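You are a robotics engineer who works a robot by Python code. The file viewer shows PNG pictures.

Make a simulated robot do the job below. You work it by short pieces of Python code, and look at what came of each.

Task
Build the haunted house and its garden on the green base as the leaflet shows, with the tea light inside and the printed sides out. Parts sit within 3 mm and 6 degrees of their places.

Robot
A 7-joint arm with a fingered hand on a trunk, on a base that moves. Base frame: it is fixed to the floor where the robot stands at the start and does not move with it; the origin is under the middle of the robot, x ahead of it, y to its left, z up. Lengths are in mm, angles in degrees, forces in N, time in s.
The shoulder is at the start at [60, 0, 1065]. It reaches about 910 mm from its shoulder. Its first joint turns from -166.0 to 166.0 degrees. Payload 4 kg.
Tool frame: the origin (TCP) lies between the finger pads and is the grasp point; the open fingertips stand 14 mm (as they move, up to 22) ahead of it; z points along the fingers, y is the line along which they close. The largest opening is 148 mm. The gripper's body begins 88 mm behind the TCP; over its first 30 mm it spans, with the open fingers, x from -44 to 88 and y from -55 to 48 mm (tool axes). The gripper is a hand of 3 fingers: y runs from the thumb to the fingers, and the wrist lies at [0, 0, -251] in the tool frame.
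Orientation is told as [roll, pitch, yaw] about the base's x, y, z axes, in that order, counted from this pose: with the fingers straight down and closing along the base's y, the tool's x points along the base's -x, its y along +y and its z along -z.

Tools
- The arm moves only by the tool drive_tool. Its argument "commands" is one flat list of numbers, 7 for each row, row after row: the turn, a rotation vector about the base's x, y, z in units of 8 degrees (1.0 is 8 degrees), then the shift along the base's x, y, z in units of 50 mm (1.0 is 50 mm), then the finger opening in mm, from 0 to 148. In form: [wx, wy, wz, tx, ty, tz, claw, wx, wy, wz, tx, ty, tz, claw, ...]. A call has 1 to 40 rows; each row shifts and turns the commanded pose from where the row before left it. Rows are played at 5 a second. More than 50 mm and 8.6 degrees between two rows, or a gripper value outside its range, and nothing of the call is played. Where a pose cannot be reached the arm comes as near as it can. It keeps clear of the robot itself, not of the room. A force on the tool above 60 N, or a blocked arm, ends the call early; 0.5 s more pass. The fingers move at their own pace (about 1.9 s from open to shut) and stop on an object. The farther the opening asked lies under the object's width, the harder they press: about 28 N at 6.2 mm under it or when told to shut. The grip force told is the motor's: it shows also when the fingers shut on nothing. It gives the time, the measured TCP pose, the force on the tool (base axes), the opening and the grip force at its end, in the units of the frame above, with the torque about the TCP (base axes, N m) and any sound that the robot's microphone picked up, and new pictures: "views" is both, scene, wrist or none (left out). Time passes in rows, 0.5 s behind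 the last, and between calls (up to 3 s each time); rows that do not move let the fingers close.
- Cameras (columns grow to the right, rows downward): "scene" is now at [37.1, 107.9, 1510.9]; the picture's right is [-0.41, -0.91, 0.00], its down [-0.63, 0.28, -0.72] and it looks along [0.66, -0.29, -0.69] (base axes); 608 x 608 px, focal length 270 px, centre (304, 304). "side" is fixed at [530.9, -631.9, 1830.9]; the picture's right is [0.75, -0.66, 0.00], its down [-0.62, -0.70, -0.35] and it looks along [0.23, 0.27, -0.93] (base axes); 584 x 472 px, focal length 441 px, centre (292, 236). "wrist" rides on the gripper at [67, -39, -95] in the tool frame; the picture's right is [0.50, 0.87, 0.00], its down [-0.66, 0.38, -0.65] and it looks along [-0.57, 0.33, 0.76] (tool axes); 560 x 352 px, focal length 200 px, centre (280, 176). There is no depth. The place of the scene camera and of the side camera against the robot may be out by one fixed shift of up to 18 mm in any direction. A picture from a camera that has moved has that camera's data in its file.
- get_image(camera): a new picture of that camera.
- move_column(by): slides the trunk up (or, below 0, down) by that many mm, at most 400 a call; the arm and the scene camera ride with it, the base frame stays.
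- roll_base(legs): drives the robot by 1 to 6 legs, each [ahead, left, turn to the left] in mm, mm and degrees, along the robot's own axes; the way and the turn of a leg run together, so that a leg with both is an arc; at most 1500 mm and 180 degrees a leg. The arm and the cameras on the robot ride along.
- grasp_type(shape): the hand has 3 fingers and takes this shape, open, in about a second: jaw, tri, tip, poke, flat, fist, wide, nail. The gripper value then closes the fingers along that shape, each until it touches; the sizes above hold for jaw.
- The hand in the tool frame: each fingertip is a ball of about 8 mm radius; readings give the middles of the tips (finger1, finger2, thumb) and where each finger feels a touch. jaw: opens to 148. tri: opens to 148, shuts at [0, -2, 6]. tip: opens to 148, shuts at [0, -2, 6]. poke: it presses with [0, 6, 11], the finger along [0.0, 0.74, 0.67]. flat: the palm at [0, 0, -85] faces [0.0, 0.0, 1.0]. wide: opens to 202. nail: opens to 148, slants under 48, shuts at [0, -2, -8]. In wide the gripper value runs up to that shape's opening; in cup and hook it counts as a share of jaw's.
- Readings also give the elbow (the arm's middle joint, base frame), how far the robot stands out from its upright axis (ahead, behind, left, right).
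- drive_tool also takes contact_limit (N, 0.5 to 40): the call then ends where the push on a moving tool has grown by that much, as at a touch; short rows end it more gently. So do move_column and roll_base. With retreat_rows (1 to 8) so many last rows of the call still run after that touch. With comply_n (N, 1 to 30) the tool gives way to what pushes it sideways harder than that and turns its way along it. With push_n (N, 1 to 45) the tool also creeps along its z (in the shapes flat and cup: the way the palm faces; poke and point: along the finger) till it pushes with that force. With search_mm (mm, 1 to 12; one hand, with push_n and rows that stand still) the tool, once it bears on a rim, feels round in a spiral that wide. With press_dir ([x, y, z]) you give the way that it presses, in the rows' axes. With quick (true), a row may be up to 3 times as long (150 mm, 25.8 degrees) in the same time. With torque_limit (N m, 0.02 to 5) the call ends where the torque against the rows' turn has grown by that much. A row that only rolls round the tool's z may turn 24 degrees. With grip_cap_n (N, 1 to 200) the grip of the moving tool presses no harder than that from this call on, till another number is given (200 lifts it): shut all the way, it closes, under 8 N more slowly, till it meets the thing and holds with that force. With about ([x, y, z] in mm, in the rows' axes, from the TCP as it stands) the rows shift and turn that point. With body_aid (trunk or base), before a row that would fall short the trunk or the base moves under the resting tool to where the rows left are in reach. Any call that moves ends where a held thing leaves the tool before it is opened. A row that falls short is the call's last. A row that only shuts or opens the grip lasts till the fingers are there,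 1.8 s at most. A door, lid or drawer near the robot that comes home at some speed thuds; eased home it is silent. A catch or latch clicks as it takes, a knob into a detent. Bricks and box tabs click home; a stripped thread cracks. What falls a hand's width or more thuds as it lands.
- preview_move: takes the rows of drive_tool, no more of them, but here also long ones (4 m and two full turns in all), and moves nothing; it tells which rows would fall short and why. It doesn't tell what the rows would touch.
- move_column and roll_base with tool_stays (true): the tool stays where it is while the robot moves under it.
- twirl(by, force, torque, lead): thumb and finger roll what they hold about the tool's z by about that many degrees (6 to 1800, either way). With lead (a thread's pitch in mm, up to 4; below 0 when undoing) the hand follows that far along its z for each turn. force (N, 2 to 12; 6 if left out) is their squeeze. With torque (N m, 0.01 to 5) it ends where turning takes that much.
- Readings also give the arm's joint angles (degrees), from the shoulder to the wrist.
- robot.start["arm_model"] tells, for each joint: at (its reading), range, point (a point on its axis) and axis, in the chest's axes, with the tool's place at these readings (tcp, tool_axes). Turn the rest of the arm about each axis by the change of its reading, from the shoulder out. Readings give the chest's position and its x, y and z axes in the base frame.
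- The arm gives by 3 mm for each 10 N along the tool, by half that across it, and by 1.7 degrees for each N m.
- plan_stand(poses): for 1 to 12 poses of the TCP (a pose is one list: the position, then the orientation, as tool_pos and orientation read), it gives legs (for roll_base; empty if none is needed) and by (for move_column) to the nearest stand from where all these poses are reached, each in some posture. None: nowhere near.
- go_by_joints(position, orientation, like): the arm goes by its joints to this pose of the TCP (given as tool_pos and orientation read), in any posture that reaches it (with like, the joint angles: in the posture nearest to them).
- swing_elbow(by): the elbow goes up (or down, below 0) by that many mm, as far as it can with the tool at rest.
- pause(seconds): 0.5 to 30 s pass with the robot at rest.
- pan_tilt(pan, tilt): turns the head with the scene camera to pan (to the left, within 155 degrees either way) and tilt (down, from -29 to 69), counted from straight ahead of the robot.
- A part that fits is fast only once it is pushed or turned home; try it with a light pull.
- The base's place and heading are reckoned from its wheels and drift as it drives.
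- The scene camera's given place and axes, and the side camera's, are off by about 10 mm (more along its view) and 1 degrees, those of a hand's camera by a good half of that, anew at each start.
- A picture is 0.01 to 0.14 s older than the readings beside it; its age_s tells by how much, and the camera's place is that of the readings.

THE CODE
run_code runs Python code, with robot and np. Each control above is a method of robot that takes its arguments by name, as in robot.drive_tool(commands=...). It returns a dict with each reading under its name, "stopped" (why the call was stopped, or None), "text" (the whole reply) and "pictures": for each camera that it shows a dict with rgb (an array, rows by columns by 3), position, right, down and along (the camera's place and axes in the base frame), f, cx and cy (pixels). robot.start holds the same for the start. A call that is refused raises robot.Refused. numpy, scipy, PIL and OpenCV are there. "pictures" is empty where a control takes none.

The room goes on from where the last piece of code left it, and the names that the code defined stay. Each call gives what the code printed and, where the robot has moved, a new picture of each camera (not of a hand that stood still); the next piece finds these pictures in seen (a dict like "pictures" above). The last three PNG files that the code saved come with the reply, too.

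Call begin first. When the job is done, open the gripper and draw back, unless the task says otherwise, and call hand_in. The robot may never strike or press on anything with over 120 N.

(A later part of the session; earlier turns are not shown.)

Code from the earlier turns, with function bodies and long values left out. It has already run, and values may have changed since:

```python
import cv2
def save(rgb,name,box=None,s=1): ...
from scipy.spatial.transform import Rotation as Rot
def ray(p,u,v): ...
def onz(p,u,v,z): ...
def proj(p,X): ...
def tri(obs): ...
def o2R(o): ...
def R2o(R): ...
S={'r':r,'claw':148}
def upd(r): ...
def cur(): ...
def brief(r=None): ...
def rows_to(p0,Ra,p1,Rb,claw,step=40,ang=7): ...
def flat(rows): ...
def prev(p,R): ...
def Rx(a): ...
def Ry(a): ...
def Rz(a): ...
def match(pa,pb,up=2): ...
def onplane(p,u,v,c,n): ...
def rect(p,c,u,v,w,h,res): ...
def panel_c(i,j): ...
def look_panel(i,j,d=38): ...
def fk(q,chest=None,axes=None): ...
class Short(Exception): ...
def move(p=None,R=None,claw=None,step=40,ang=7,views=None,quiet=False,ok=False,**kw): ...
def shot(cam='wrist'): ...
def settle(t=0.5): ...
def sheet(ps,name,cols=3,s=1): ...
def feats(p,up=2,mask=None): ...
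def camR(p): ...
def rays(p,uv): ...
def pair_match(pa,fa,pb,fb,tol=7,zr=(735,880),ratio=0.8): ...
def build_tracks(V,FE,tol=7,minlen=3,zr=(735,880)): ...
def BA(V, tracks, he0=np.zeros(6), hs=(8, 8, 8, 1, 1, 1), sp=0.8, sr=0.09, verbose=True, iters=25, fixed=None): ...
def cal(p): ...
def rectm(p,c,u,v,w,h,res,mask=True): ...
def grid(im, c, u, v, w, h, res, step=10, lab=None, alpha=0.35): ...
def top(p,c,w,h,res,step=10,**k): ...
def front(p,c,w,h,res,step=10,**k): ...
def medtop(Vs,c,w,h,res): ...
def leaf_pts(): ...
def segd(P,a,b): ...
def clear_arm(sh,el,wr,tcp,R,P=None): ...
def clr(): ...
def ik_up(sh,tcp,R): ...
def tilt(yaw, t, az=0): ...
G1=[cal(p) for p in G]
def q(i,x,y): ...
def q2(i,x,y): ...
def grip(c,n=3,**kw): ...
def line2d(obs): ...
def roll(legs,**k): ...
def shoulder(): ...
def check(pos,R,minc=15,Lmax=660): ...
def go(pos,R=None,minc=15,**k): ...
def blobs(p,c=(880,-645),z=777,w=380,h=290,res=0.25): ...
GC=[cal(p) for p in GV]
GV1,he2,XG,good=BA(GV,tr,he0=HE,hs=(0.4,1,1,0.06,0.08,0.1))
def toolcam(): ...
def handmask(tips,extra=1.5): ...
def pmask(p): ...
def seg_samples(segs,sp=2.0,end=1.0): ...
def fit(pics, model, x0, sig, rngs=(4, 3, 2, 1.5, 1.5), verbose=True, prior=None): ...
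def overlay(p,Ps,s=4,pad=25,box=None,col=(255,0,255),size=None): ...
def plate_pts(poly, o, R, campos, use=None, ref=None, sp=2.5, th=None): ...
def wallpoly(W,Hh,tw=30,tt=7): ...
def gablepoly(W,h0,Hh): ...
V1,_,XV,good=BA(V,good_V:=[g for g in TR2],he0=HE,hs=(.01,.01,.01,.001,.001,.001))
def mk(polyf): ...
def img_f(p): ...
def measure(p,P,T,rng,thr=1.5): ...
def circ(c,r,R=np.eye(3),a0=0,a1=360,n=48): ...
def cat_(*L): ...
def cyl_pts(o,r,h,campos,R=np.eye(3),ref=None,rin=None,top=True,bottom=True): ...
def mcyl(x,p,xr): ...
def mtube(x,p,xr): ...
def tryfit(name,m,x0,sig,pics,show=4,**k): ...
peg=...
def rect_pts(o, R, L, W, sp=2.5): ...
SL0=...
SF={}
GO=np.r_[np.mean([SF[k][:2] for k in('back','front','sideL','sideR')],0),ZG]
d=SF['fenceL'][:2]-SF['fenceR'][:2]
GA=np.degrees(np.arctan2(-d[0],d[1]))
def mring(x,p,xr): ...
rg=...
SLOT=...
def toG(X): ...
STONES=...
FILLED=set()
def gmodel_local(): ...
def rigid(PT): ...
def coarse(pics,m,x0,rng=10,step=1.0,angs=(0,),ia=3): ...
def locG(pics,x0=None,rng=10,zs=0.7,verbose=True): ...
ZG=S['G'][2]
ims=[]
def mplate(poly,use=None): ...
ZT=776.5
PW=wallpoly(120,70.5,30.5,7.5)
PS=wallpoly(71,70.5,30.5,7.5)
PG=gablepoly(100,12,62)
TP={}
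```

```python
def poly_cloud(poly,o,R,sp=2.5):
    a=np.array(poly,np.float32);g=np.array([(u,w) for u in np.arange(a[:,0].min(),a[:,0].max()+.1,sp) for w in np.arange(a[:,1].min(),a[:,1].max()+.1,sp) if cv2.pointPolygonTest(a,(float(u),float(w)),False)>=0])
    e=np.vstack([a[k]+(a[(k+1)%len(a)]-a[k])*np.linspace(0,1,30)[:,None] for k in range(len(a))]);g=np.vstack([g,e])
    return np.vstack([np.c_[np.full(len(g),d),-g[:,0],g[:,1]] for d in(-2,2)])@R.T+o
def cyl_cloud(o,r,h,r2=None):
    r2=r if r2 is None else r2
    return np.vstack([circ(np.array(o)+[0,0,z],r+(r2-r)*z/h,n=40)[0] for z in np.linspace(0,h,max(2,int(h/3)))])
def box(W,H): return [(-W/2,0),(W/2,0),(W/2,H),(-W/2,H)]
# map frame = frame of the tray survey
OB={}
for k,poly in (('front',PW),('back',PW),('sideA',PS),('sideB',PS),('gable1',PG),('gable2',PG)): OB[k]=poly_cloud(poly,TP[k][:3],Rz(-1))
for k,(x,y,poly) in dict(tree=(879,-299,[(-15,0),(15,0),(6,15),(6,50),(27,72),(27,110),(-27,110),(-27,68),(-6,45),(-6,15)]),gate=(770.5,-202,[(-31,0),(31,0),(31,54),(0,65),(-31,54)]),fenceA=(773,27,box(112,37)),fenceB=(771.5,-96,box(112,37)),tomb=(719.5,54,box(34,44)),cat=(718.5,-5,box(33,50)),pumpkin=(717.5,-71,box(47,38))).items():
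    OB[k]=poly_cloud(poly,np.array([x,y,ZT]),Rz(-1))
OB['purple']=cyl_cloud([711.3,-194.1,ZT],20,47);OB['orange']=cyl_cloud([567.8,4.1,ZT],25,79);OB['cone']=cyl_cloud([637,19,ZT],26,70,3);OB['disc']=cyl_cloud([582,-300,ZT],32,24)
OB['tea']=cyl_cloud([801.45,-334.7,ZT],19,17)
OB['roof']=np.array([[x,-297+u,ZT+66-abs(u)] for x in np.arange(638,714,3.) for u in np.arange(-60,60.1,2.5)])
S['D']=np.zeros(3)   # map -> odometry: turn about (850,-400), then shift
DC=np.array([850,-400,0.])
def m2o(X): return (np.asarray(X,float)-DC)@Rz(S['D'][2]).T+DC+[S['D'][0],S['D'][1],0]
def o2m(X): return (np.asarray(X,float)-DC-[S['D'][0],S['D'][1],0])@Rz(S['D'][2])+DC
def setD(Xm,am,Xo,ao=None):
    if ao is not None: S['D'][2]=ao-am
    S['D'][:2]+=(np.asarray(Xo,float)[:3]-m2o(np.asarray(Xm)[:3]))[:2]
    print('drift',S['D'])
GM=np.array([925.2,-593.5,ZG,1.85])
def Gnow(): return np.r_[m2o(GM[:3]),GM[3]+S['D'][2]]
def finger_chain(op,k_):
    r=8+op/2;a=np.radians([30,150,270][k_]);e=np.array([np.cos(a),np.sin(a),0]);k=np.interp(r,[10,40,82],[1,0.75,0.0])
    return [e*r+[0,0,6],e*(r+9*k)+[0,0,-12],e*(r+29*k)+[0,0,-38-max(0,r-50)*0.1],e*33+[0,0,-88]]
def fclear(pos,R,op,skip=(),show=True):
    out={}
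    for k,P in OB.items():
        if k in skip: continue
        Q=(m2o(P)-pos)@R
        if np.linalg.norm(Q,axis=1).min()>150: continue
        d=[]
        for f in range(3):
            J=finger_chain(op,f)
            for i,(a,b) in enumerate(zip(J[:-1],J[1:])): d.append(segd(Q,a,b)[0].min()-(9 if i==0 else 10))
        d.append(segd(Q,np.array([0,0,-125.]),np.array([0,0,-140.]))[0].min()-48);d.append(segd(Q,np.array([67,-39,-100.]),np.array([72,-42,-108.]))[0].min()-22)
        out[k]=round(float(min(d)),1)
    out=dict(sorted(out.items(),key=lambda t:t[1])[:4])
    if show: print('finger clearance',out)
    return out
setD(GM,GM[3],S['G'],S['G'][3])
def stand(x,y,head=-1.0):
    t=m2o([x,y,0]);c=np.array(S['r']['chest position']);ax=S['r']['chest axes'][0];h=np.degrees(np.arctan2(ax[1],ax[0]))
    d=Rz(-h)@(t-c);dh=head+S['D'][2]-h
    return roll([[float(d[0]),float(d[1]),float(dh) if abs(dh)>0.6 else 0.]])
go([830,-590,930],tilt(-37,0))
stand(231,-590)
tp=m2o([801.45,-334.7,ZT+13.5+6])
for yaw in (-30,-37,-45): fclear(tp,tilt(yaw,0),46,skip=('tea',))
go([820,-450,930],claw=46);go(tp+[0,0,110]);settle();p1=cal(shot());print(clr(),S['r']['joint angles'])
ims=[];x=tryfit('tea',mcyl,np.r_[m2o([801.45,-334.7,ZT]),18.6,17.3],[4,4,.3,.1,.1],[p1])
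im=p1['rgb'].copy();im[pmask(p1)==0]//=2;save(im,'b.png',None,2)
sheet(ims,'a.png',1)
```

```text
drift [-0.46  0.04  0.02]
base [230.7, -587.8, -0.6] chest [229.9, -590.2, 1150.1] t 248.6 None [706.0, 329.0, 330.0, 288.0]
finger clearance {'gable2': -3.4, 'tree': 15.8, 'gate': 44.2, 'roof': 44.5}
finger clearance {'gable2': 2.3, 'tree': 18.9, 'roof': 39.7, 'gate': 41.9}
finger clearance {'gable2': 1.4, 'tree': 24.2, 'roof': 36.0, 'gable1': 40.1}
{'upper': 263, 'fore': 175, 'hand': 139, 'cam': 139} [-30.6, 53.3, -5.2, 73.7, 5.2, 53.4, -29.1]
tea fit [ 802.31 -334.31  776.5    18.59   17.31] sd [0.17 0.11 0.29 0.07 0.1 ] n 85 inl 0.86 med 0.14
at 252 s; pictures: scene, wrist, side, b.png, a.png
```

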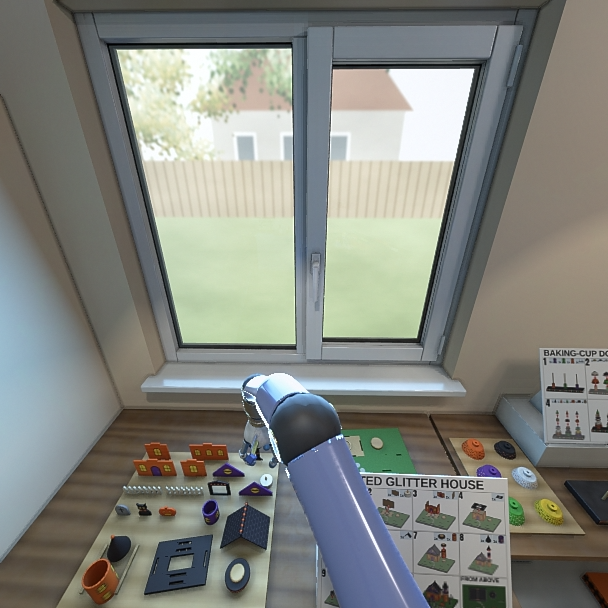

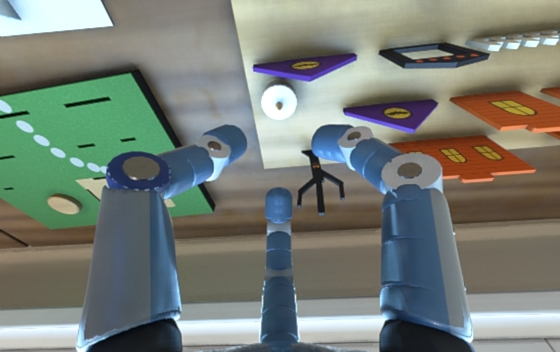

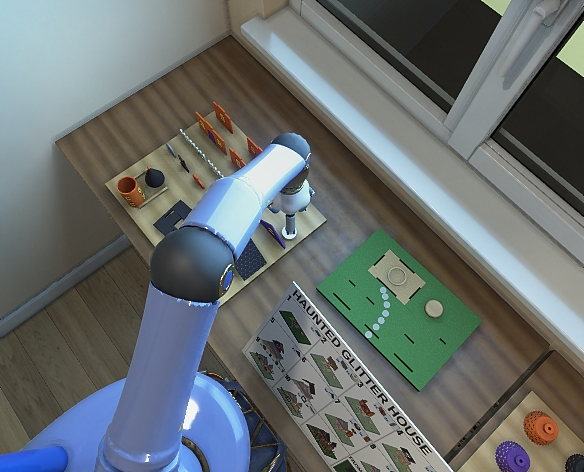

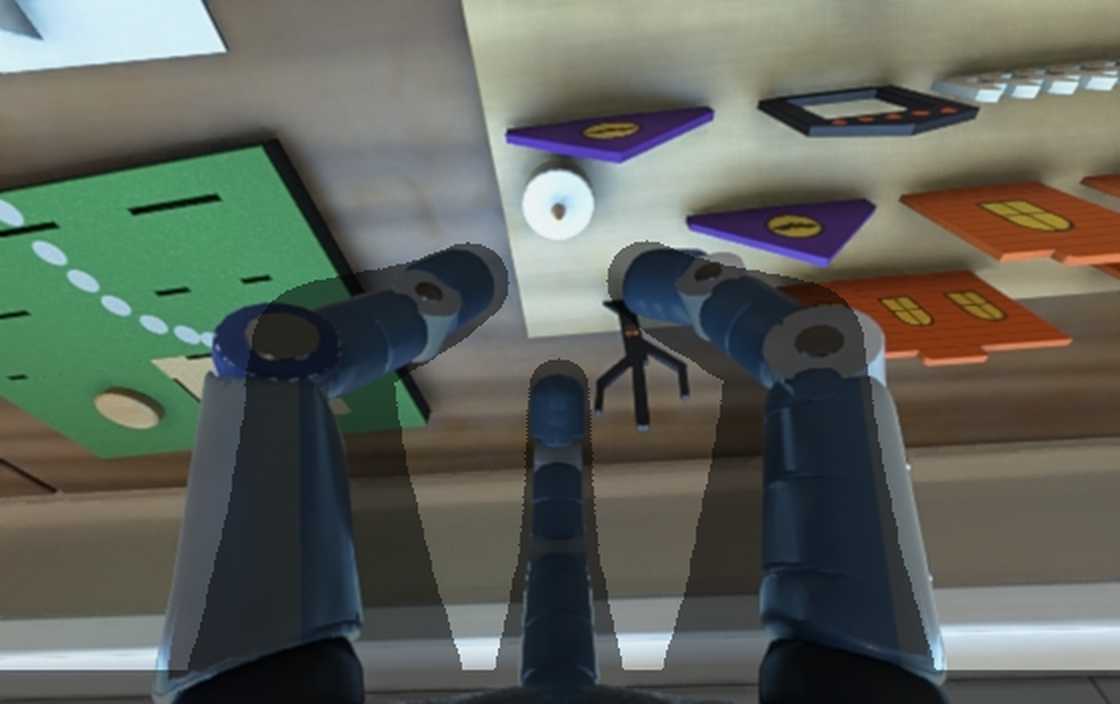

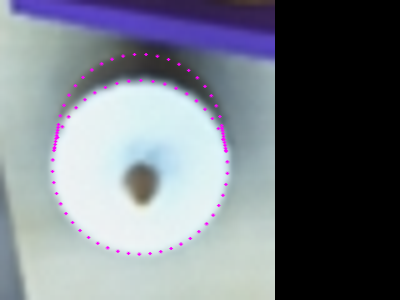

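```python
tc=toolcam()
def thumb_joint(u,v,off):
    o,d=ray(tc,u,v);X=o+d*(off-o[0])/d[0];return X
for off in (7,9,11):
    print(off,'op46',thumb_joint(429/2,292/2,off),thumb_joint(281/2,336/2,off),'op148',thumb_joint(242/2,215/2,off),thumb_joint(210/2,334/2,off),'op0',thumb_joint(385/1.5,244/1.5,off),thumb_joint(298/1.5,270/1.5,off))
print(S['r']['fingertips'],S['r']['opening'])
```

```text
7 op46 [  7.   -40.36 -15.49] [  7.   -59.31 -43.74] op148 [  7.   -79.12 -16.99] [  7.   -67.28 -48.14] op0 [  7.   -18.1  -14.07] [  7.   -40.71 -39.67]
9 op46 [  9.   -40.36 -18.14] [  9.   -58.69 -45.47] op148 [  9.   -77.86 -19.6 ] [  9.   -66.4  -49.73] op0 [  9.   -18.83 -16.77] [  9.   -40.7  -41.54]
11 op46 [ 11.   -40.36 -20.8 ] [ 11.   -58.07 -47.21] op148 [ 11.   -76.59 -22.2 ] [ 11.   -65.52 -51.32] op0 [ 11.   -19.55 -19.47] [ 11.   -40.68 -43.41]
[[26.7, 14.7, 6.7], [-26.6, 15.2, 6.0], [0.1, -31.0, 6.2]] 47.3
at 252 s; pictures: none, as the robot has not moved
```

```python
def chain_r(r,e,tipz=6):
    return [e*r+[0,0,tipz],e*np.interp(r,[8,31,55,82],[18.5,40.4,60,79])+[0,0,np.interp(r,[8,82],[-14,-17])],e*np.interp(r,[8,31,55,82],[41,59,67,67])+[0,0,np.interp(r,[8,31,82],[-40,-44,-48])],e*35+[0,0,-90]]
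def finger_chain(op,k_):
    a=np.radians([30,150,270][k_]);return chain_r(8+op/2,np.array([np.cos(a),np.sin(a),0]))
_uu,_vv=np.meshgrid(np.arange(0,560,2)+1.,np.arange(0,352,2)+1.)
def handmask(tips,rad=11.0):
    tc=toolcam();D=rays(tc,np.c_[_uu.ravel(),_vv.ravel()]);o=tc['position'];hit=np.zeros(len(D),bool)
    for t in tips:
        t=np.array(t,float);r=np.hypot(t[0],t[1]);J=chain_r(r,np.array([t[0]/r,t[1]/r,0]),t[2])
        for a,b in zip(J[:-1],J[1:]):
            for s in np.linspace(0,1,9):
                X=a+(b-a)*s-o;al=D@X;hit|=(X@X-al*al<rad**2)&(al>0)
    m=cv2.resize((~hit).reshape(_uu.shape).astype(np.uint8)*255,(560,352),interpolation=cv2.INTER_NEAREST);m[335:]=0
    return m
setD([801.45,-334.7,ZT],0,x[:3])
tp=np.r_[x[:2],ZT+13.5+6]+[0.5,0,0]
for yaw in (-37,-40,-43): fclear(tp,tilt(yaw,0),46,skip=('tea',))
go(tp+[0,0,45],tilt(-40,0));settle();p1=cal(shot())
ims=[];x=tryfit('tea',mcyl,x,[4,4,.3,.1,.1],[p1])
def rel(d=(0,0,0),rv=(0,0,0),n=None,step=10,still=0,ok=True,**kw):
    d=np.array(d,float);rv=np.array(rv,float)
    n=n or max(1,int(np.ceil(max(np.linalg.norm(d)/step,np.linalg.norm(rv)/4))))
    rows=[list(rv/n/8)+list(d/n/50)+[S['claw']]]*n+[[0]*6+[S['claw']]]*still
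    r=upd(robot.drive_tool(commands=flat(rows),**kw))
    if 'out of reach' in r['text']: print(r['text']);raise Short()
    if r['stopped']: print('STOP',r['stopped'])
    if r['stopped'] and not ok: raise Short()
    return r
c0=cur()[0]
rel(np.r_[x[:2]+[0.5,0]-c0[:2],0])
r=rel([0,0,tp[2]-c0[2]],step=3,contact_limit=3);settle();brief();print(r['text'])
p2=cal(shot());im=p2['rgb'].copy();im[pmask(p2)==0]//=2;save(im,'b.png',None,2)
x2=tryfit('tea',mcyl,x,[4,4,.3,.1,.1],[p2]);sheet(ims,'a.png',2)
```

```text
drift [0.88 0.41 0.02]
finger clearance {'gable2': 2.7, 'tree': 14.1, 'gate': 38.8, 'roof': 39.8}
finger clearance {'gable2': 4.2, 'tree': 16.5, 'gate': 38.2, 'roof': 38.2}
finger clearance {'gable2': 2.8, 'tree': 19.1, 'roof': 36.8, 'gate': 38.0}
tea fit [ 802.41 -334.66  776.52   18.6    17.31] sd [0.19 0.1  0.29 0.07 0.1 ] n 88 inl 0.78 med 0.29
t 258.2 pos [801.5, -336.6, 794.8] ori [0.1, 0.3, -40.1] F [-0.7, -0.3, 0.2] T [0.02, 0.01, -0.01] open 47.3 gf 0.1 stop None
t: 257.7
tool_pos: [801.4, -336.7, 794.8]
orientation: [0.1, 0.3, -40.1]
force: [0.2, -0.4, 0.6]
torque: [-0.03, -0.01, 0.0]
opening: 47.3
finger_force: 0.0
shape: tri
fingertips: [[26.7, 14.7, 6.7], [-26.6, 15.2, 6.0], [0.1, -31.0, 6.2]]
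joint angles: [-30.6, 65.8, -6.1, 70.7, 8.2, 43.9, -28.5]
elbow: [568.5, -435.1, 1252.4]
joints allow a turn about the tool's z of: [230.0, -180.0]
trunk travel left (down, up): [-585.0, 5.0]
robot x, y, heading: [230.7, -587.8, -0.6]
stands out: [638.0, 329.0, 329.0, 288.0]
chest position: [229.5, -590.3, 1148.6]
chest axes: [[0.9999, -0.0105, -0.0001], [0.0105, 0.9999, -0.0001], [0.0001, 0.0001, 1.0]]
head pan, tilt: [0.0, 24.9]
tea fit [ 802.28 -334.53  776.34   18.49   17.3 ] sd [0.26 0.1  0.28 0.07 0.1 ] n 65 inl 0.65 med 0.44
at 258 s; pictures: scene, wrist, side, b.png, a.png
```

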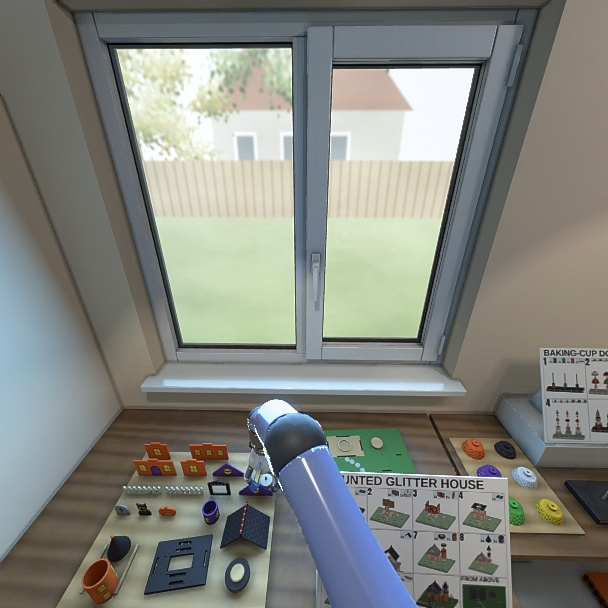

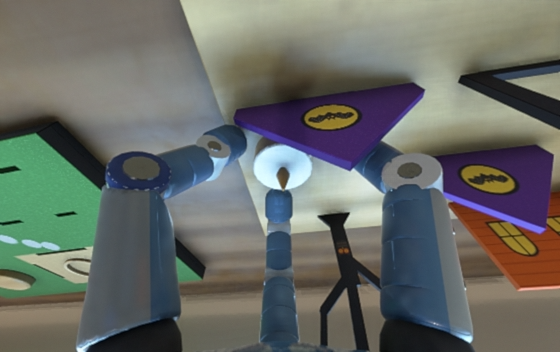

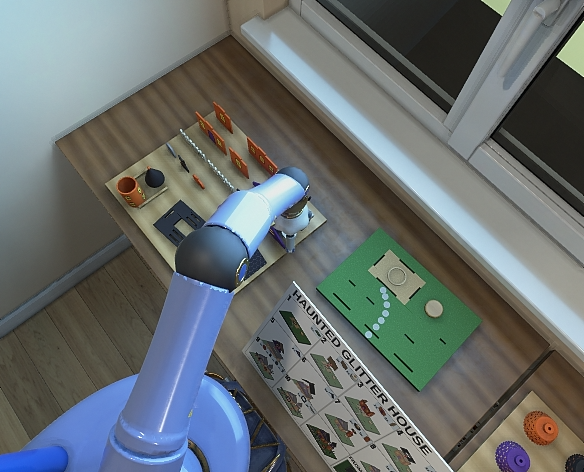

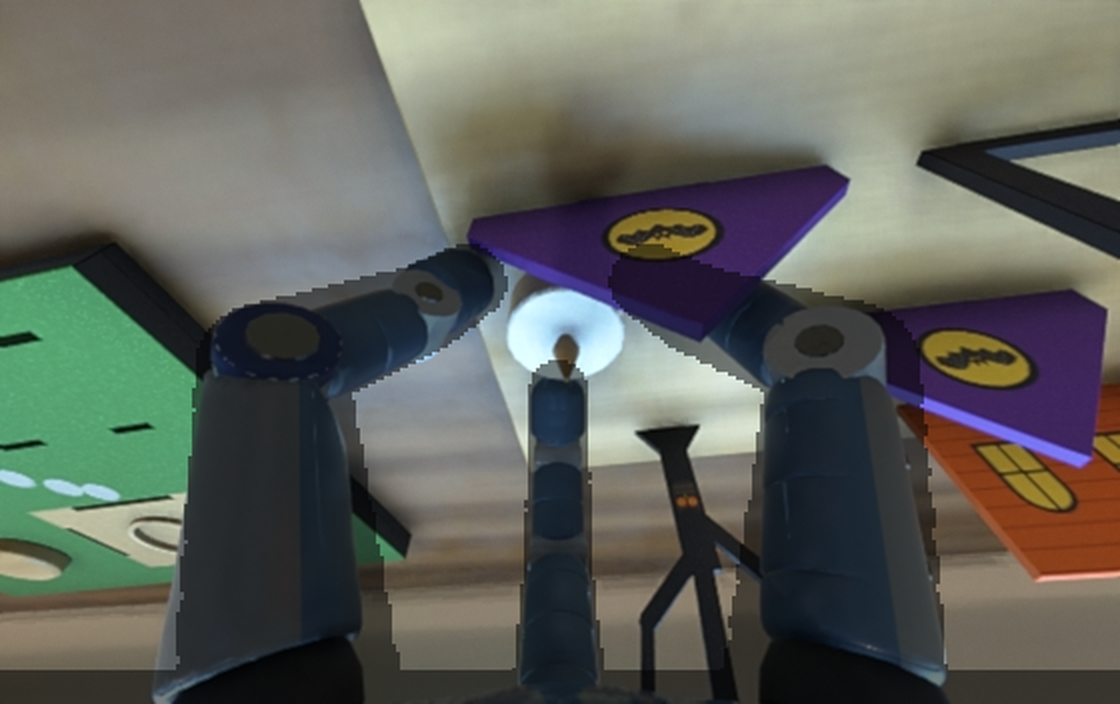

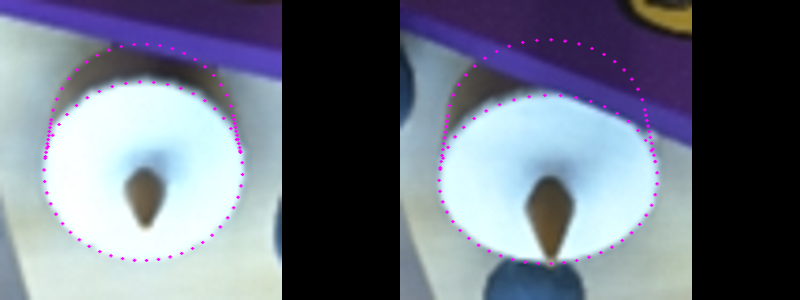

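```python
def ptool(p):
    tc=toolcam();R=camR(p)@camR(tc).T;R=Rot.from_matrix(R).as_matrix();return np.array(p['position'])-R@tc['position'],R
def look(t=0.5):
    settle(t);return cal(shot())
def tcam(p):
    q=dict(p);q.update(toolcam());return q
tp_,tR_=ptool(p2);print(tp_,R2o(tR_))
rel(np.r_[x2[:2]-tp_[:2],ZT+19.5-tp_[2]]);p3=look();print(ptool(p3)[0])
def close(c=0,cap=10,n=2):
    S['claw']=c
    r=upd(robot.drive_tool(commands=[0,0,0,0,0,0,c]*n,grip_cap_n=cap));r=settle(0.6)
    print('open',r['opening'],'gf',r['finger_force'],'tips',r['fingertips'],'F',r['mean force'],[l for l in r['text'].split('\n') if 'touch' in l or 'sound' in l or 'feel' in l]);return r
close(25,10);p4=look()
rel([0,0,12],step=3);p5=look();print(S['r']['text'])
sheet([p4,p5],'a.png',2,1.5)
```

```text
[ 799.48 -335.91  794.71] [  0.15   0.16 -40.  ]
[ 802.93 -334.3   796.42]
open 37.1 gf 9.9 tips [[21.1, 11.8, 5.1], [-20.7, 12.8, 4.4], [0.3, -24.6, 4.5]] F [0.57, 0.16, 0.28] ['touch: [[15.2, 9.4, 4.8], [-17.1, 8.1, 4.9], [-0.5, -19.1, 5.0]]']
t: 263.3
tool_pos: [805.3, -333.5, 808.0]
orientation: [0.1, 0.3, -40.1]
force: [1.1, -0.4, -0.2]
mean force: [0.08, 0.21, -0.06]
torque: [0.04, -0.01, -0.01]
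opening: 37.1
finger_force: 9.7
shape: tri
fingertips: [[21.1, 11.8, 5.1], [-20.7, 12.8, 4.4], [0.3, -24.6, 4.5]]
touch: [[16.1, 9.2, 4.6], [-16.9, 8.0, 4.6], [0.0, -19.2, 4.8]]
joint angles: [-30.6, 64.7, -6.1, 70.2, 8.0, 45.5, -28.3]
elbow: [567.2, -436.5, 1260.3]
trunk travel left (down, up): [-585.0, 5.0]
robot x, y, heading: [230.7, -587.8, -0.6]
stands out: [638.0, 329.0, 329.0, 288.0]
chest position: [229.6, -590.3, 1148.6]
chest axes: [[0.9999, -0.0105, -0.0001], [0.0105, 0.9999, -0.0002], [0.0001, 0.0002, 1.0]]
head pan, tilt: [0.0, 24.9]
at 263 s; pictures: scene, wrist, side, a.png
```

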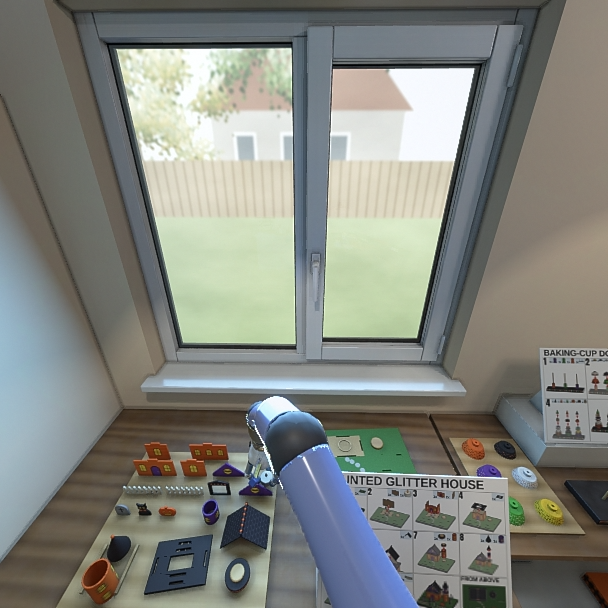

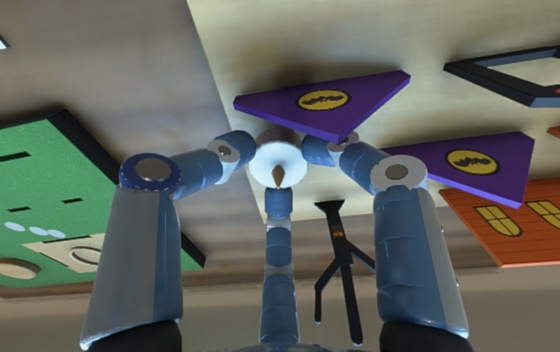

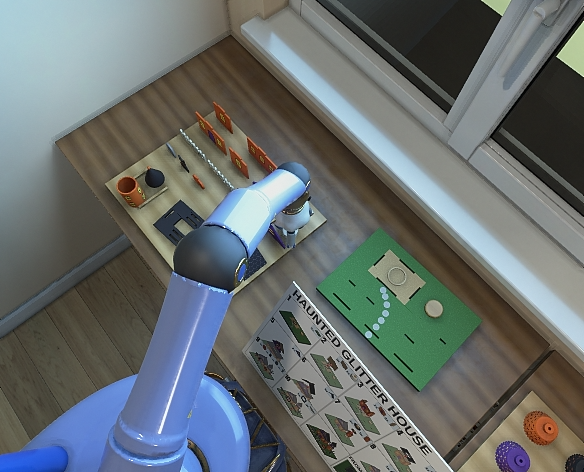

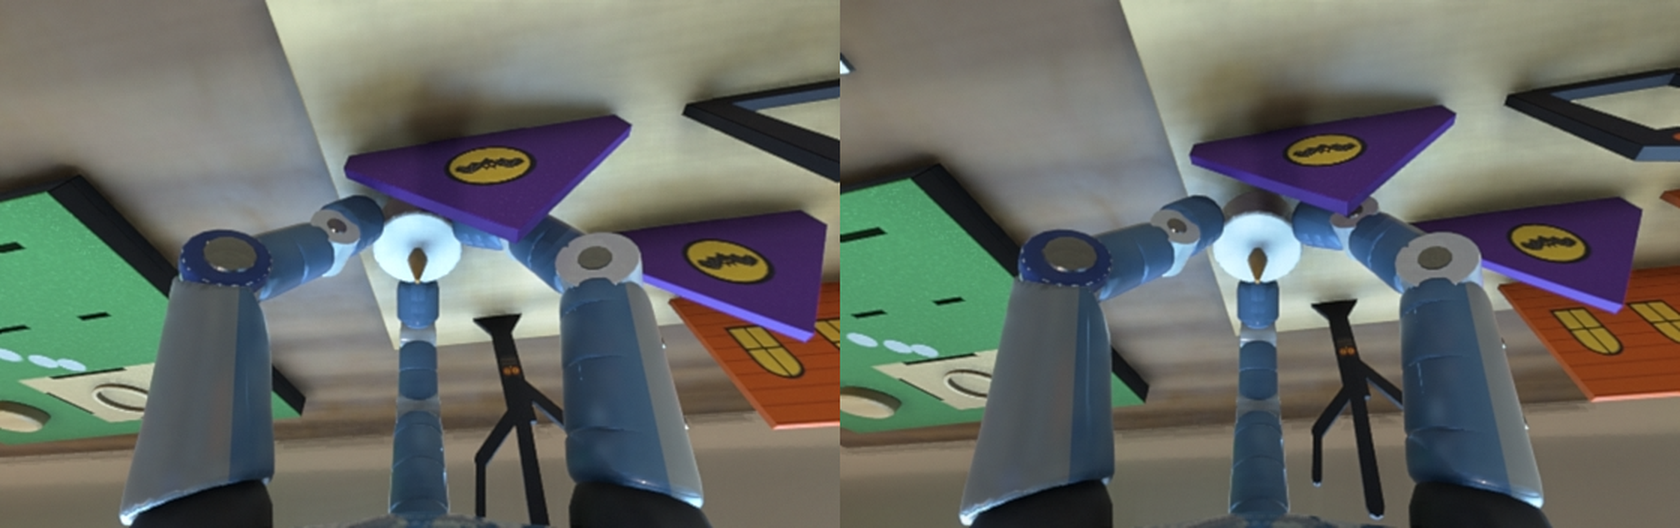

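```python
del OB['tea']
rel([0,0,110],step=12)
g=Gnow()
go([820,-480,915],step=25);go([g[0]-1,g[1],ZG+19.5+25],step=25);p=look();print(clr(),S['r']['joint angles'])
tp_,tR_=ptool(p);print(tp_)
ims=[];x=tryfit('tea',mcyl,np.r_[tp_[:2],tp_[2]-19.5,18.7,17.3],[2,2,.5,.3,.3],[p]);print('in hand',x[:3]-tp_)
FILLED.add('tea');S['G']=locG([p],Gnow(),rng=5);setD(GM,GM[3],S['G'],S['G'][3])
save(overlay(p,rigid(gmodel_local())(S['G'],p,None)[0],s=2.5,box=[0,0,560,352]),'b.png');sheet(ims,'a.png',1)
```

```text
CLEAR {'upper': 273, 'fore': 152, 'hand': 85, 'cam': 21} [-16.1, 47.8, -5.6, 83.2, 5.8, 49.4, -42.1] [554.1, -522.9, 1349.0]
{'upper': 121, 'fore': 89, 'hand': 201, 'cam': 153} [-2.7, 75.4, -6.4, 43.3, 7.2, 61.6, -53.0]
[ 923.11 -593.52  825.99]
tea fit [ 924.05 -594.59  806.52   18.63   17.32] sd [0.37 0.14 0.47 0.13 0.24] n 36 inl 0.89 med 0.11
in hand [  0.95  -1.08 -19.48]
fit [ 923.46 -593.54  781.32    1.8 ] sd [0.04 0.06 0.1  0.03] n 236 inl 0.90 med 0.10
drift [-1.58  0.02 -0.05]
at 270 s; pictures: scene, wrist, side, b.png, a.png
```

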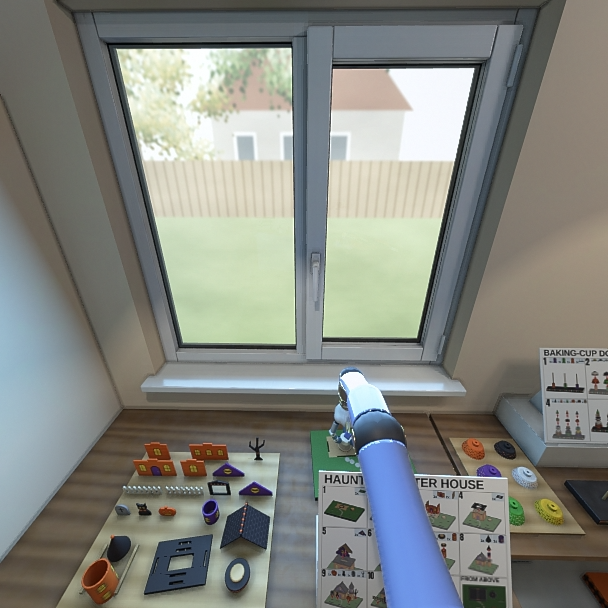

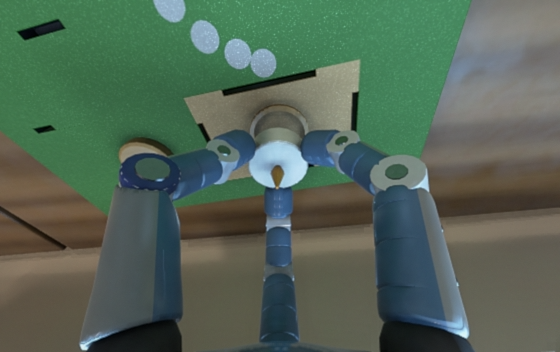

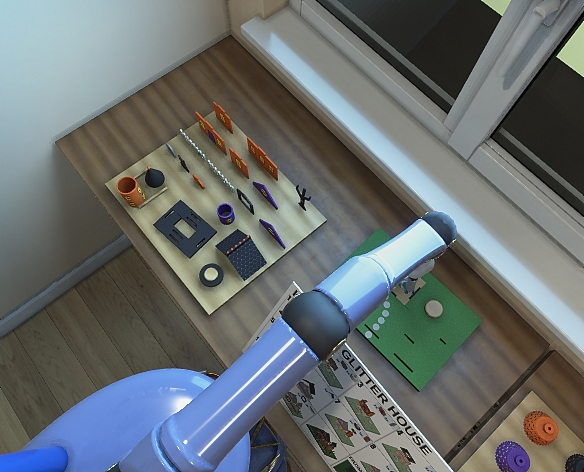

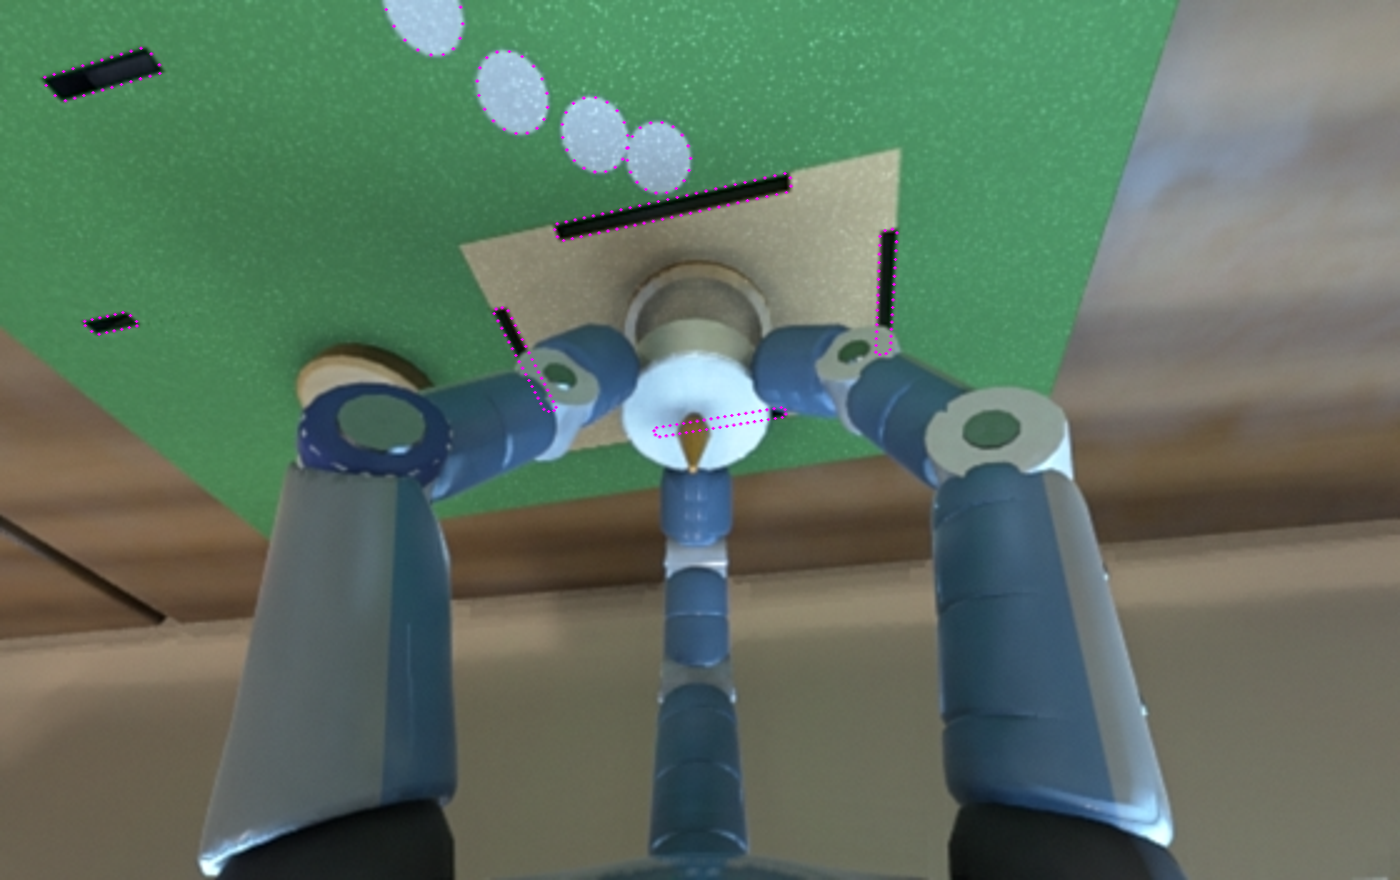

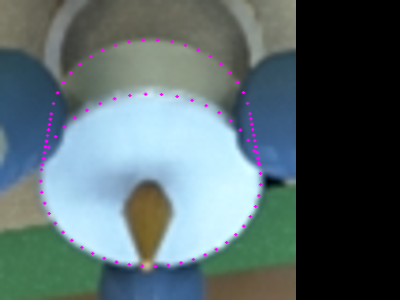

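```python
rel(np.r_[S['G'][:2]-x[:2],-18],step=4);p=look();tp_,_=ptool(p)
ims=[];x=tryfit('tea',mcyl,np.r_[tp_[:2]+[.9,-1],tp_[2]-19.5,18.7,17.3],[2,2,.5,.3,.3],[p]);g=locG([p],S['G'],rng=0);print('off',x[:3]-g[:3])
rel(np.r_[g[:2]-x[:2],0])
r=rel([0,0,-10],step=0.7,contact_limit=2);p=look();brief();tp_,_=ptool(p);g=locG([p],S['G'],rng=0);print('bottom over base',tp_[2]-19.5-g[2],S['r']['mean force'])
save(p['rgb'],'a.png',(180,60,380,230),5)
```

```text
tea fit [ 925.67 -593.15  787.31   18.7    17.23] sd [0.37 0.14 0.47 0.14 0.24] n 36 inl 0.89 med 0.13
fit [ 924.65 -592.46  782.06    1.82] sd [0.06 0.07 0.15 0.04] n 184 inl 0.65 med 0.34
off [ 1.02 -0.69  5.25]
STOP stopped in row 10: the force on the tool changed by as much as was asked; the commanded pose now lies on the row's line, as far along as the tool got
t 275.5 pos [924.6, -592.2, 801.9] ori [0.1, 0.3, -39.9] F [0.2, 0.5, -0.6] T [0.01, 0.0, -0.02] open 37.1 gf 9.6 stop None
fit [ 923.4  -593.59  781.26    1.76] sd [0.07 0.07 0.13 0.06] n 133 inl 0.62 med 0.41
bottom over base 0.6859218812135168 [0.34, 0.64, -0.05]
at 276 s; pictures: scene, wrist, side, a.png
```

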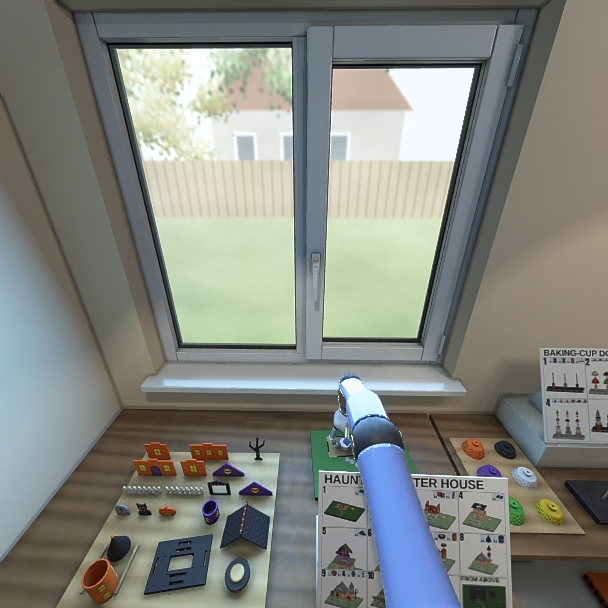

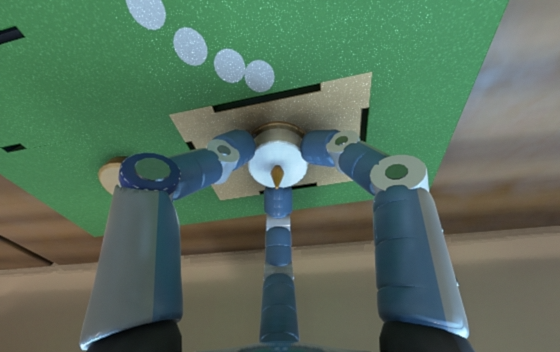

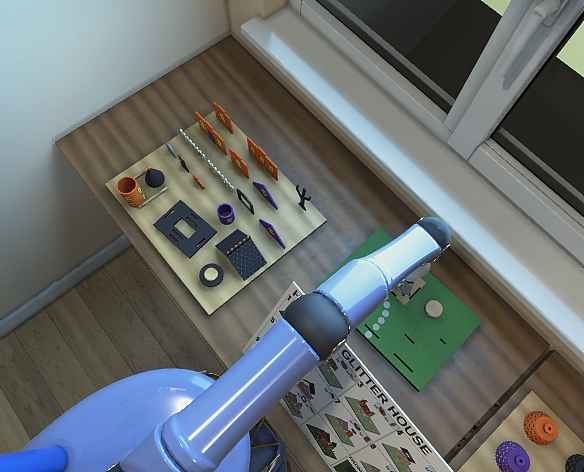

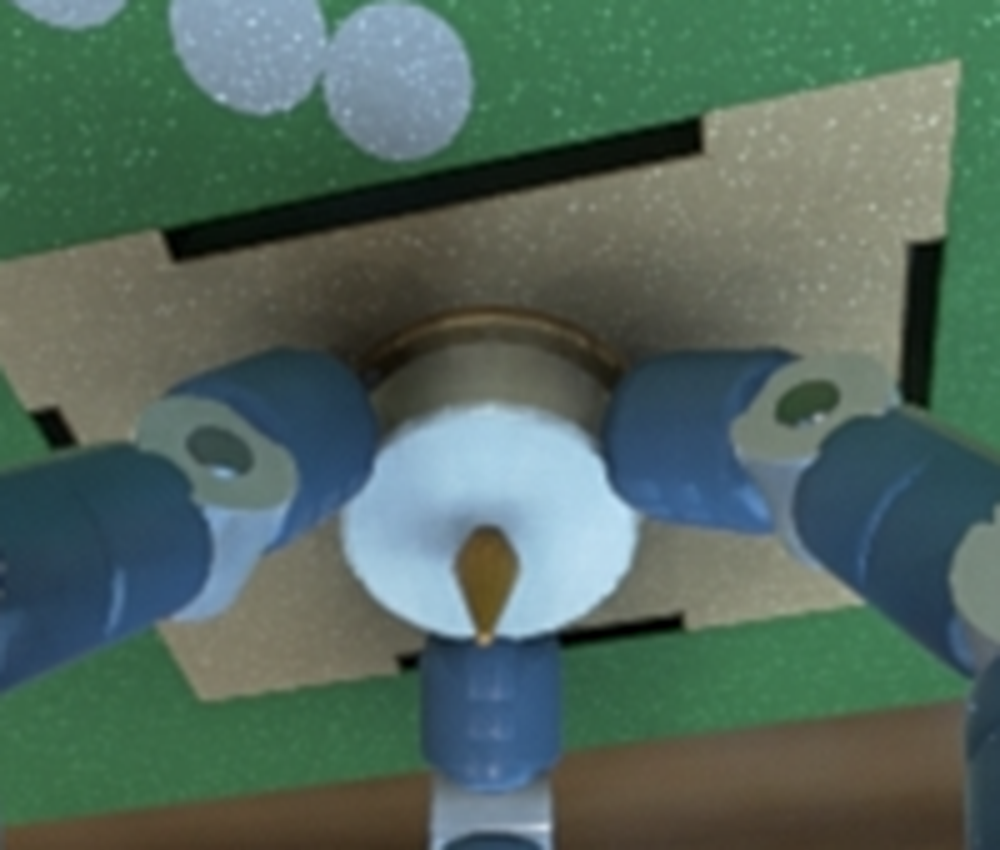

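```python
def opn(c):
    S['claw']=c;upd(robot.drive_tool(commands=[0,0,0,0,0,0,c]));return settle(0.5)
opn(50);rel([0,0,50],step=8);opn(100)
go([900,-594,880],tilt(-70,0));p=look();g=locG([p],S['G'],rng=3)
ims=[];x=tryfit('tea',mcyl,np.r_[g[:3],18.7,17.3],[2,2,1,.3,.3],[p]);print('off',x[:3]-g[:3])
# refine stones in the G frame
for i,s in enumerate(STONES):
    gg=locG(GV1,np.r_[GO,GA],rng=0,verbose=False) if i==0 else gg
    y=fit(GV1,lambda x,p,xr:circ(gg[:3]+Rz(gg[3])@[x[0],x[1],0],x[2],n=24),[s[0],s[1],8],[1,1,1],rngs=(1.5,1.5),verbose=False);print(s,y)
    STONES[i]=y[:2]
sheet(ims,'a.png',1)
```

```text
fit [ 925.32 -593.15  781.45    1.87] sd [0.04 0.07 0.1  0.03] n 417 inl 0.99 med 0.07
tea fit [ 924.45 -593.34  781.21   18.65   17.19] sd [0.46 0.27 0.92 0.12 0.28] n 87 inl 0.76 med 0.20
off [-0.87 -0.18 -0.24]
[-69.98 -29.98] [-70.06 -29.97   7.96]
[-87.96 -41.98] [-87.97 -41.9    7.96]
[-107.97  -45.97] [-107.94  -45.93    7.96]
[-127.93  -47.94] [-127.83  -47.88    7.96]
[-153.91  -47.9 ] [-153.76  -47.9     8.04]
[-49.99   0.11] [-50.09  -0.03   7.95]
[-57.99 -13.99] [-58.15 -14.09   7.93]
at 283 s; pictures: scene, wrist, side, a.png
```

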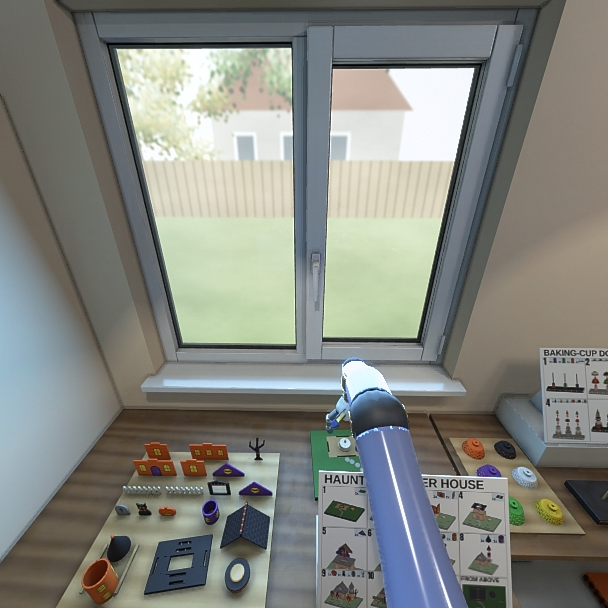

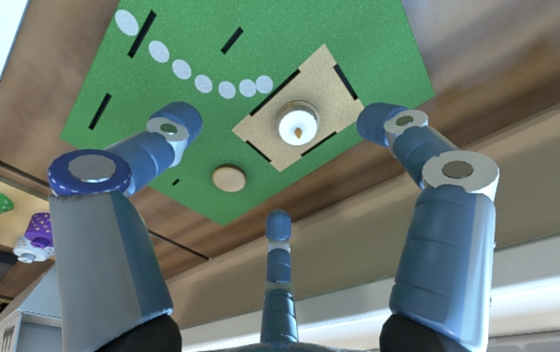

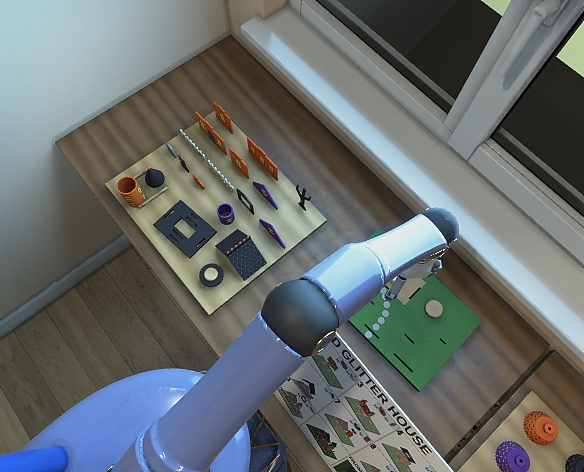

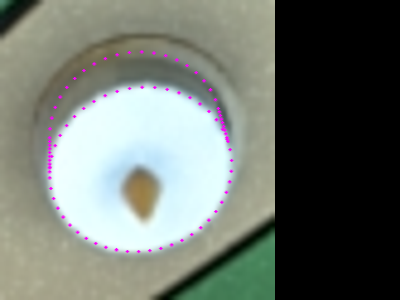

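```python
STONES=[np.array(s,float) for s in ((-70,-30),(-88,-42),(-108,-46),(-128,-48),(-154,-48),(-50,0),(-58,-14))]
OB['tea']=np.vstack([cyl_cloud(GM[:3],19,17),cyl_cloud(GM[:3]+[0,0,17],4,14)])
def pR(x): return Rz(x[3])@Ry(x[4])@Rx(x[5])
def grip_pose(x,Rg,hg,u=0,y0=-3.0):
    R=Rz(x[3])@Rg
    return np.array(x[:3])+Rz(x[3])@[0,-u,hg]-R@[0,y0,6],R
def yawgo(pos,yaw0,yaw1,t=0,az=0,**k):
    # turn about the vertical through the given yaws without taking the short way round
    n=int(np.ceil(abs(yaw1-yaw0)/120));p0=cur()[0]
    for i in range(1,n+1): go(p0+(np.array(pos)-p0)*i/n,tilt(yaw0+(yaw1-yaw0)*i/n,t*i/n,az),**k)
go([850,-594,990],tilt(-90,0),claw=32)
stand(231,-305)
RG=tilt(90,6,180);HG=50
x=np.r_[m2o(TP['back'][:3]),-1+S['D'][2],0,0]
gp,gR=grip_pose(x,RG,HG);print(gp);fclear(gp,gR,32,skip=('back',))
yawgo([860,-160,950],-90,60)
print(S['r']['joint angles']);print(prev(gp+[0,0,50],gR)[:200])
go(gp+[0,0,50],gR);p=look();print(S['r']['joint angles'],S['r']['elbow'])
m=mplate(PW);x=coarse([p],m,x,rng=6);x=fit([p],m,x,[3,3,.3,1,.5,.1])
save(overlay(p,m(x,p,x)[0],s=2.5,box=[0,0,560,352]),'a.png')
```

```text
base [229.8, -304.1, -1.0] chest [229.6, -306.8, 1148.1] t 286.7 None [670.0, 328.0, 329.0, 274.0]
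[ 877.21 -138.58  833.  ]
finger clearance {'sideB': 23.3, 'gable1': 40.4, 'front': 50.9, 'tree': 68.0}
[-5.5, 53.9, 18.4, 66.1, -16.3, 62.4, -126.2]
every row is in reach
fingertips at the last pose, as now bent (base frame): [[865.0, -157.0, 878.0], [865.0, -117.0, 878.0], [901.0, -138.0, 874.0]]
[-7.6, 70.8, 23.5, 45.8, -21.7, 72.2, -154.9] [613.4, -254.1, 1228.5]
fit [ 880.74 -141.05  776.76   -1.32   -0.06    0.04] sd [0.13 0.1  0.29 0.11 0.11 0.09] n 116 inl 0.98 med 0.19
at 294 s; pictures: scene, wrist, side, a.png
```

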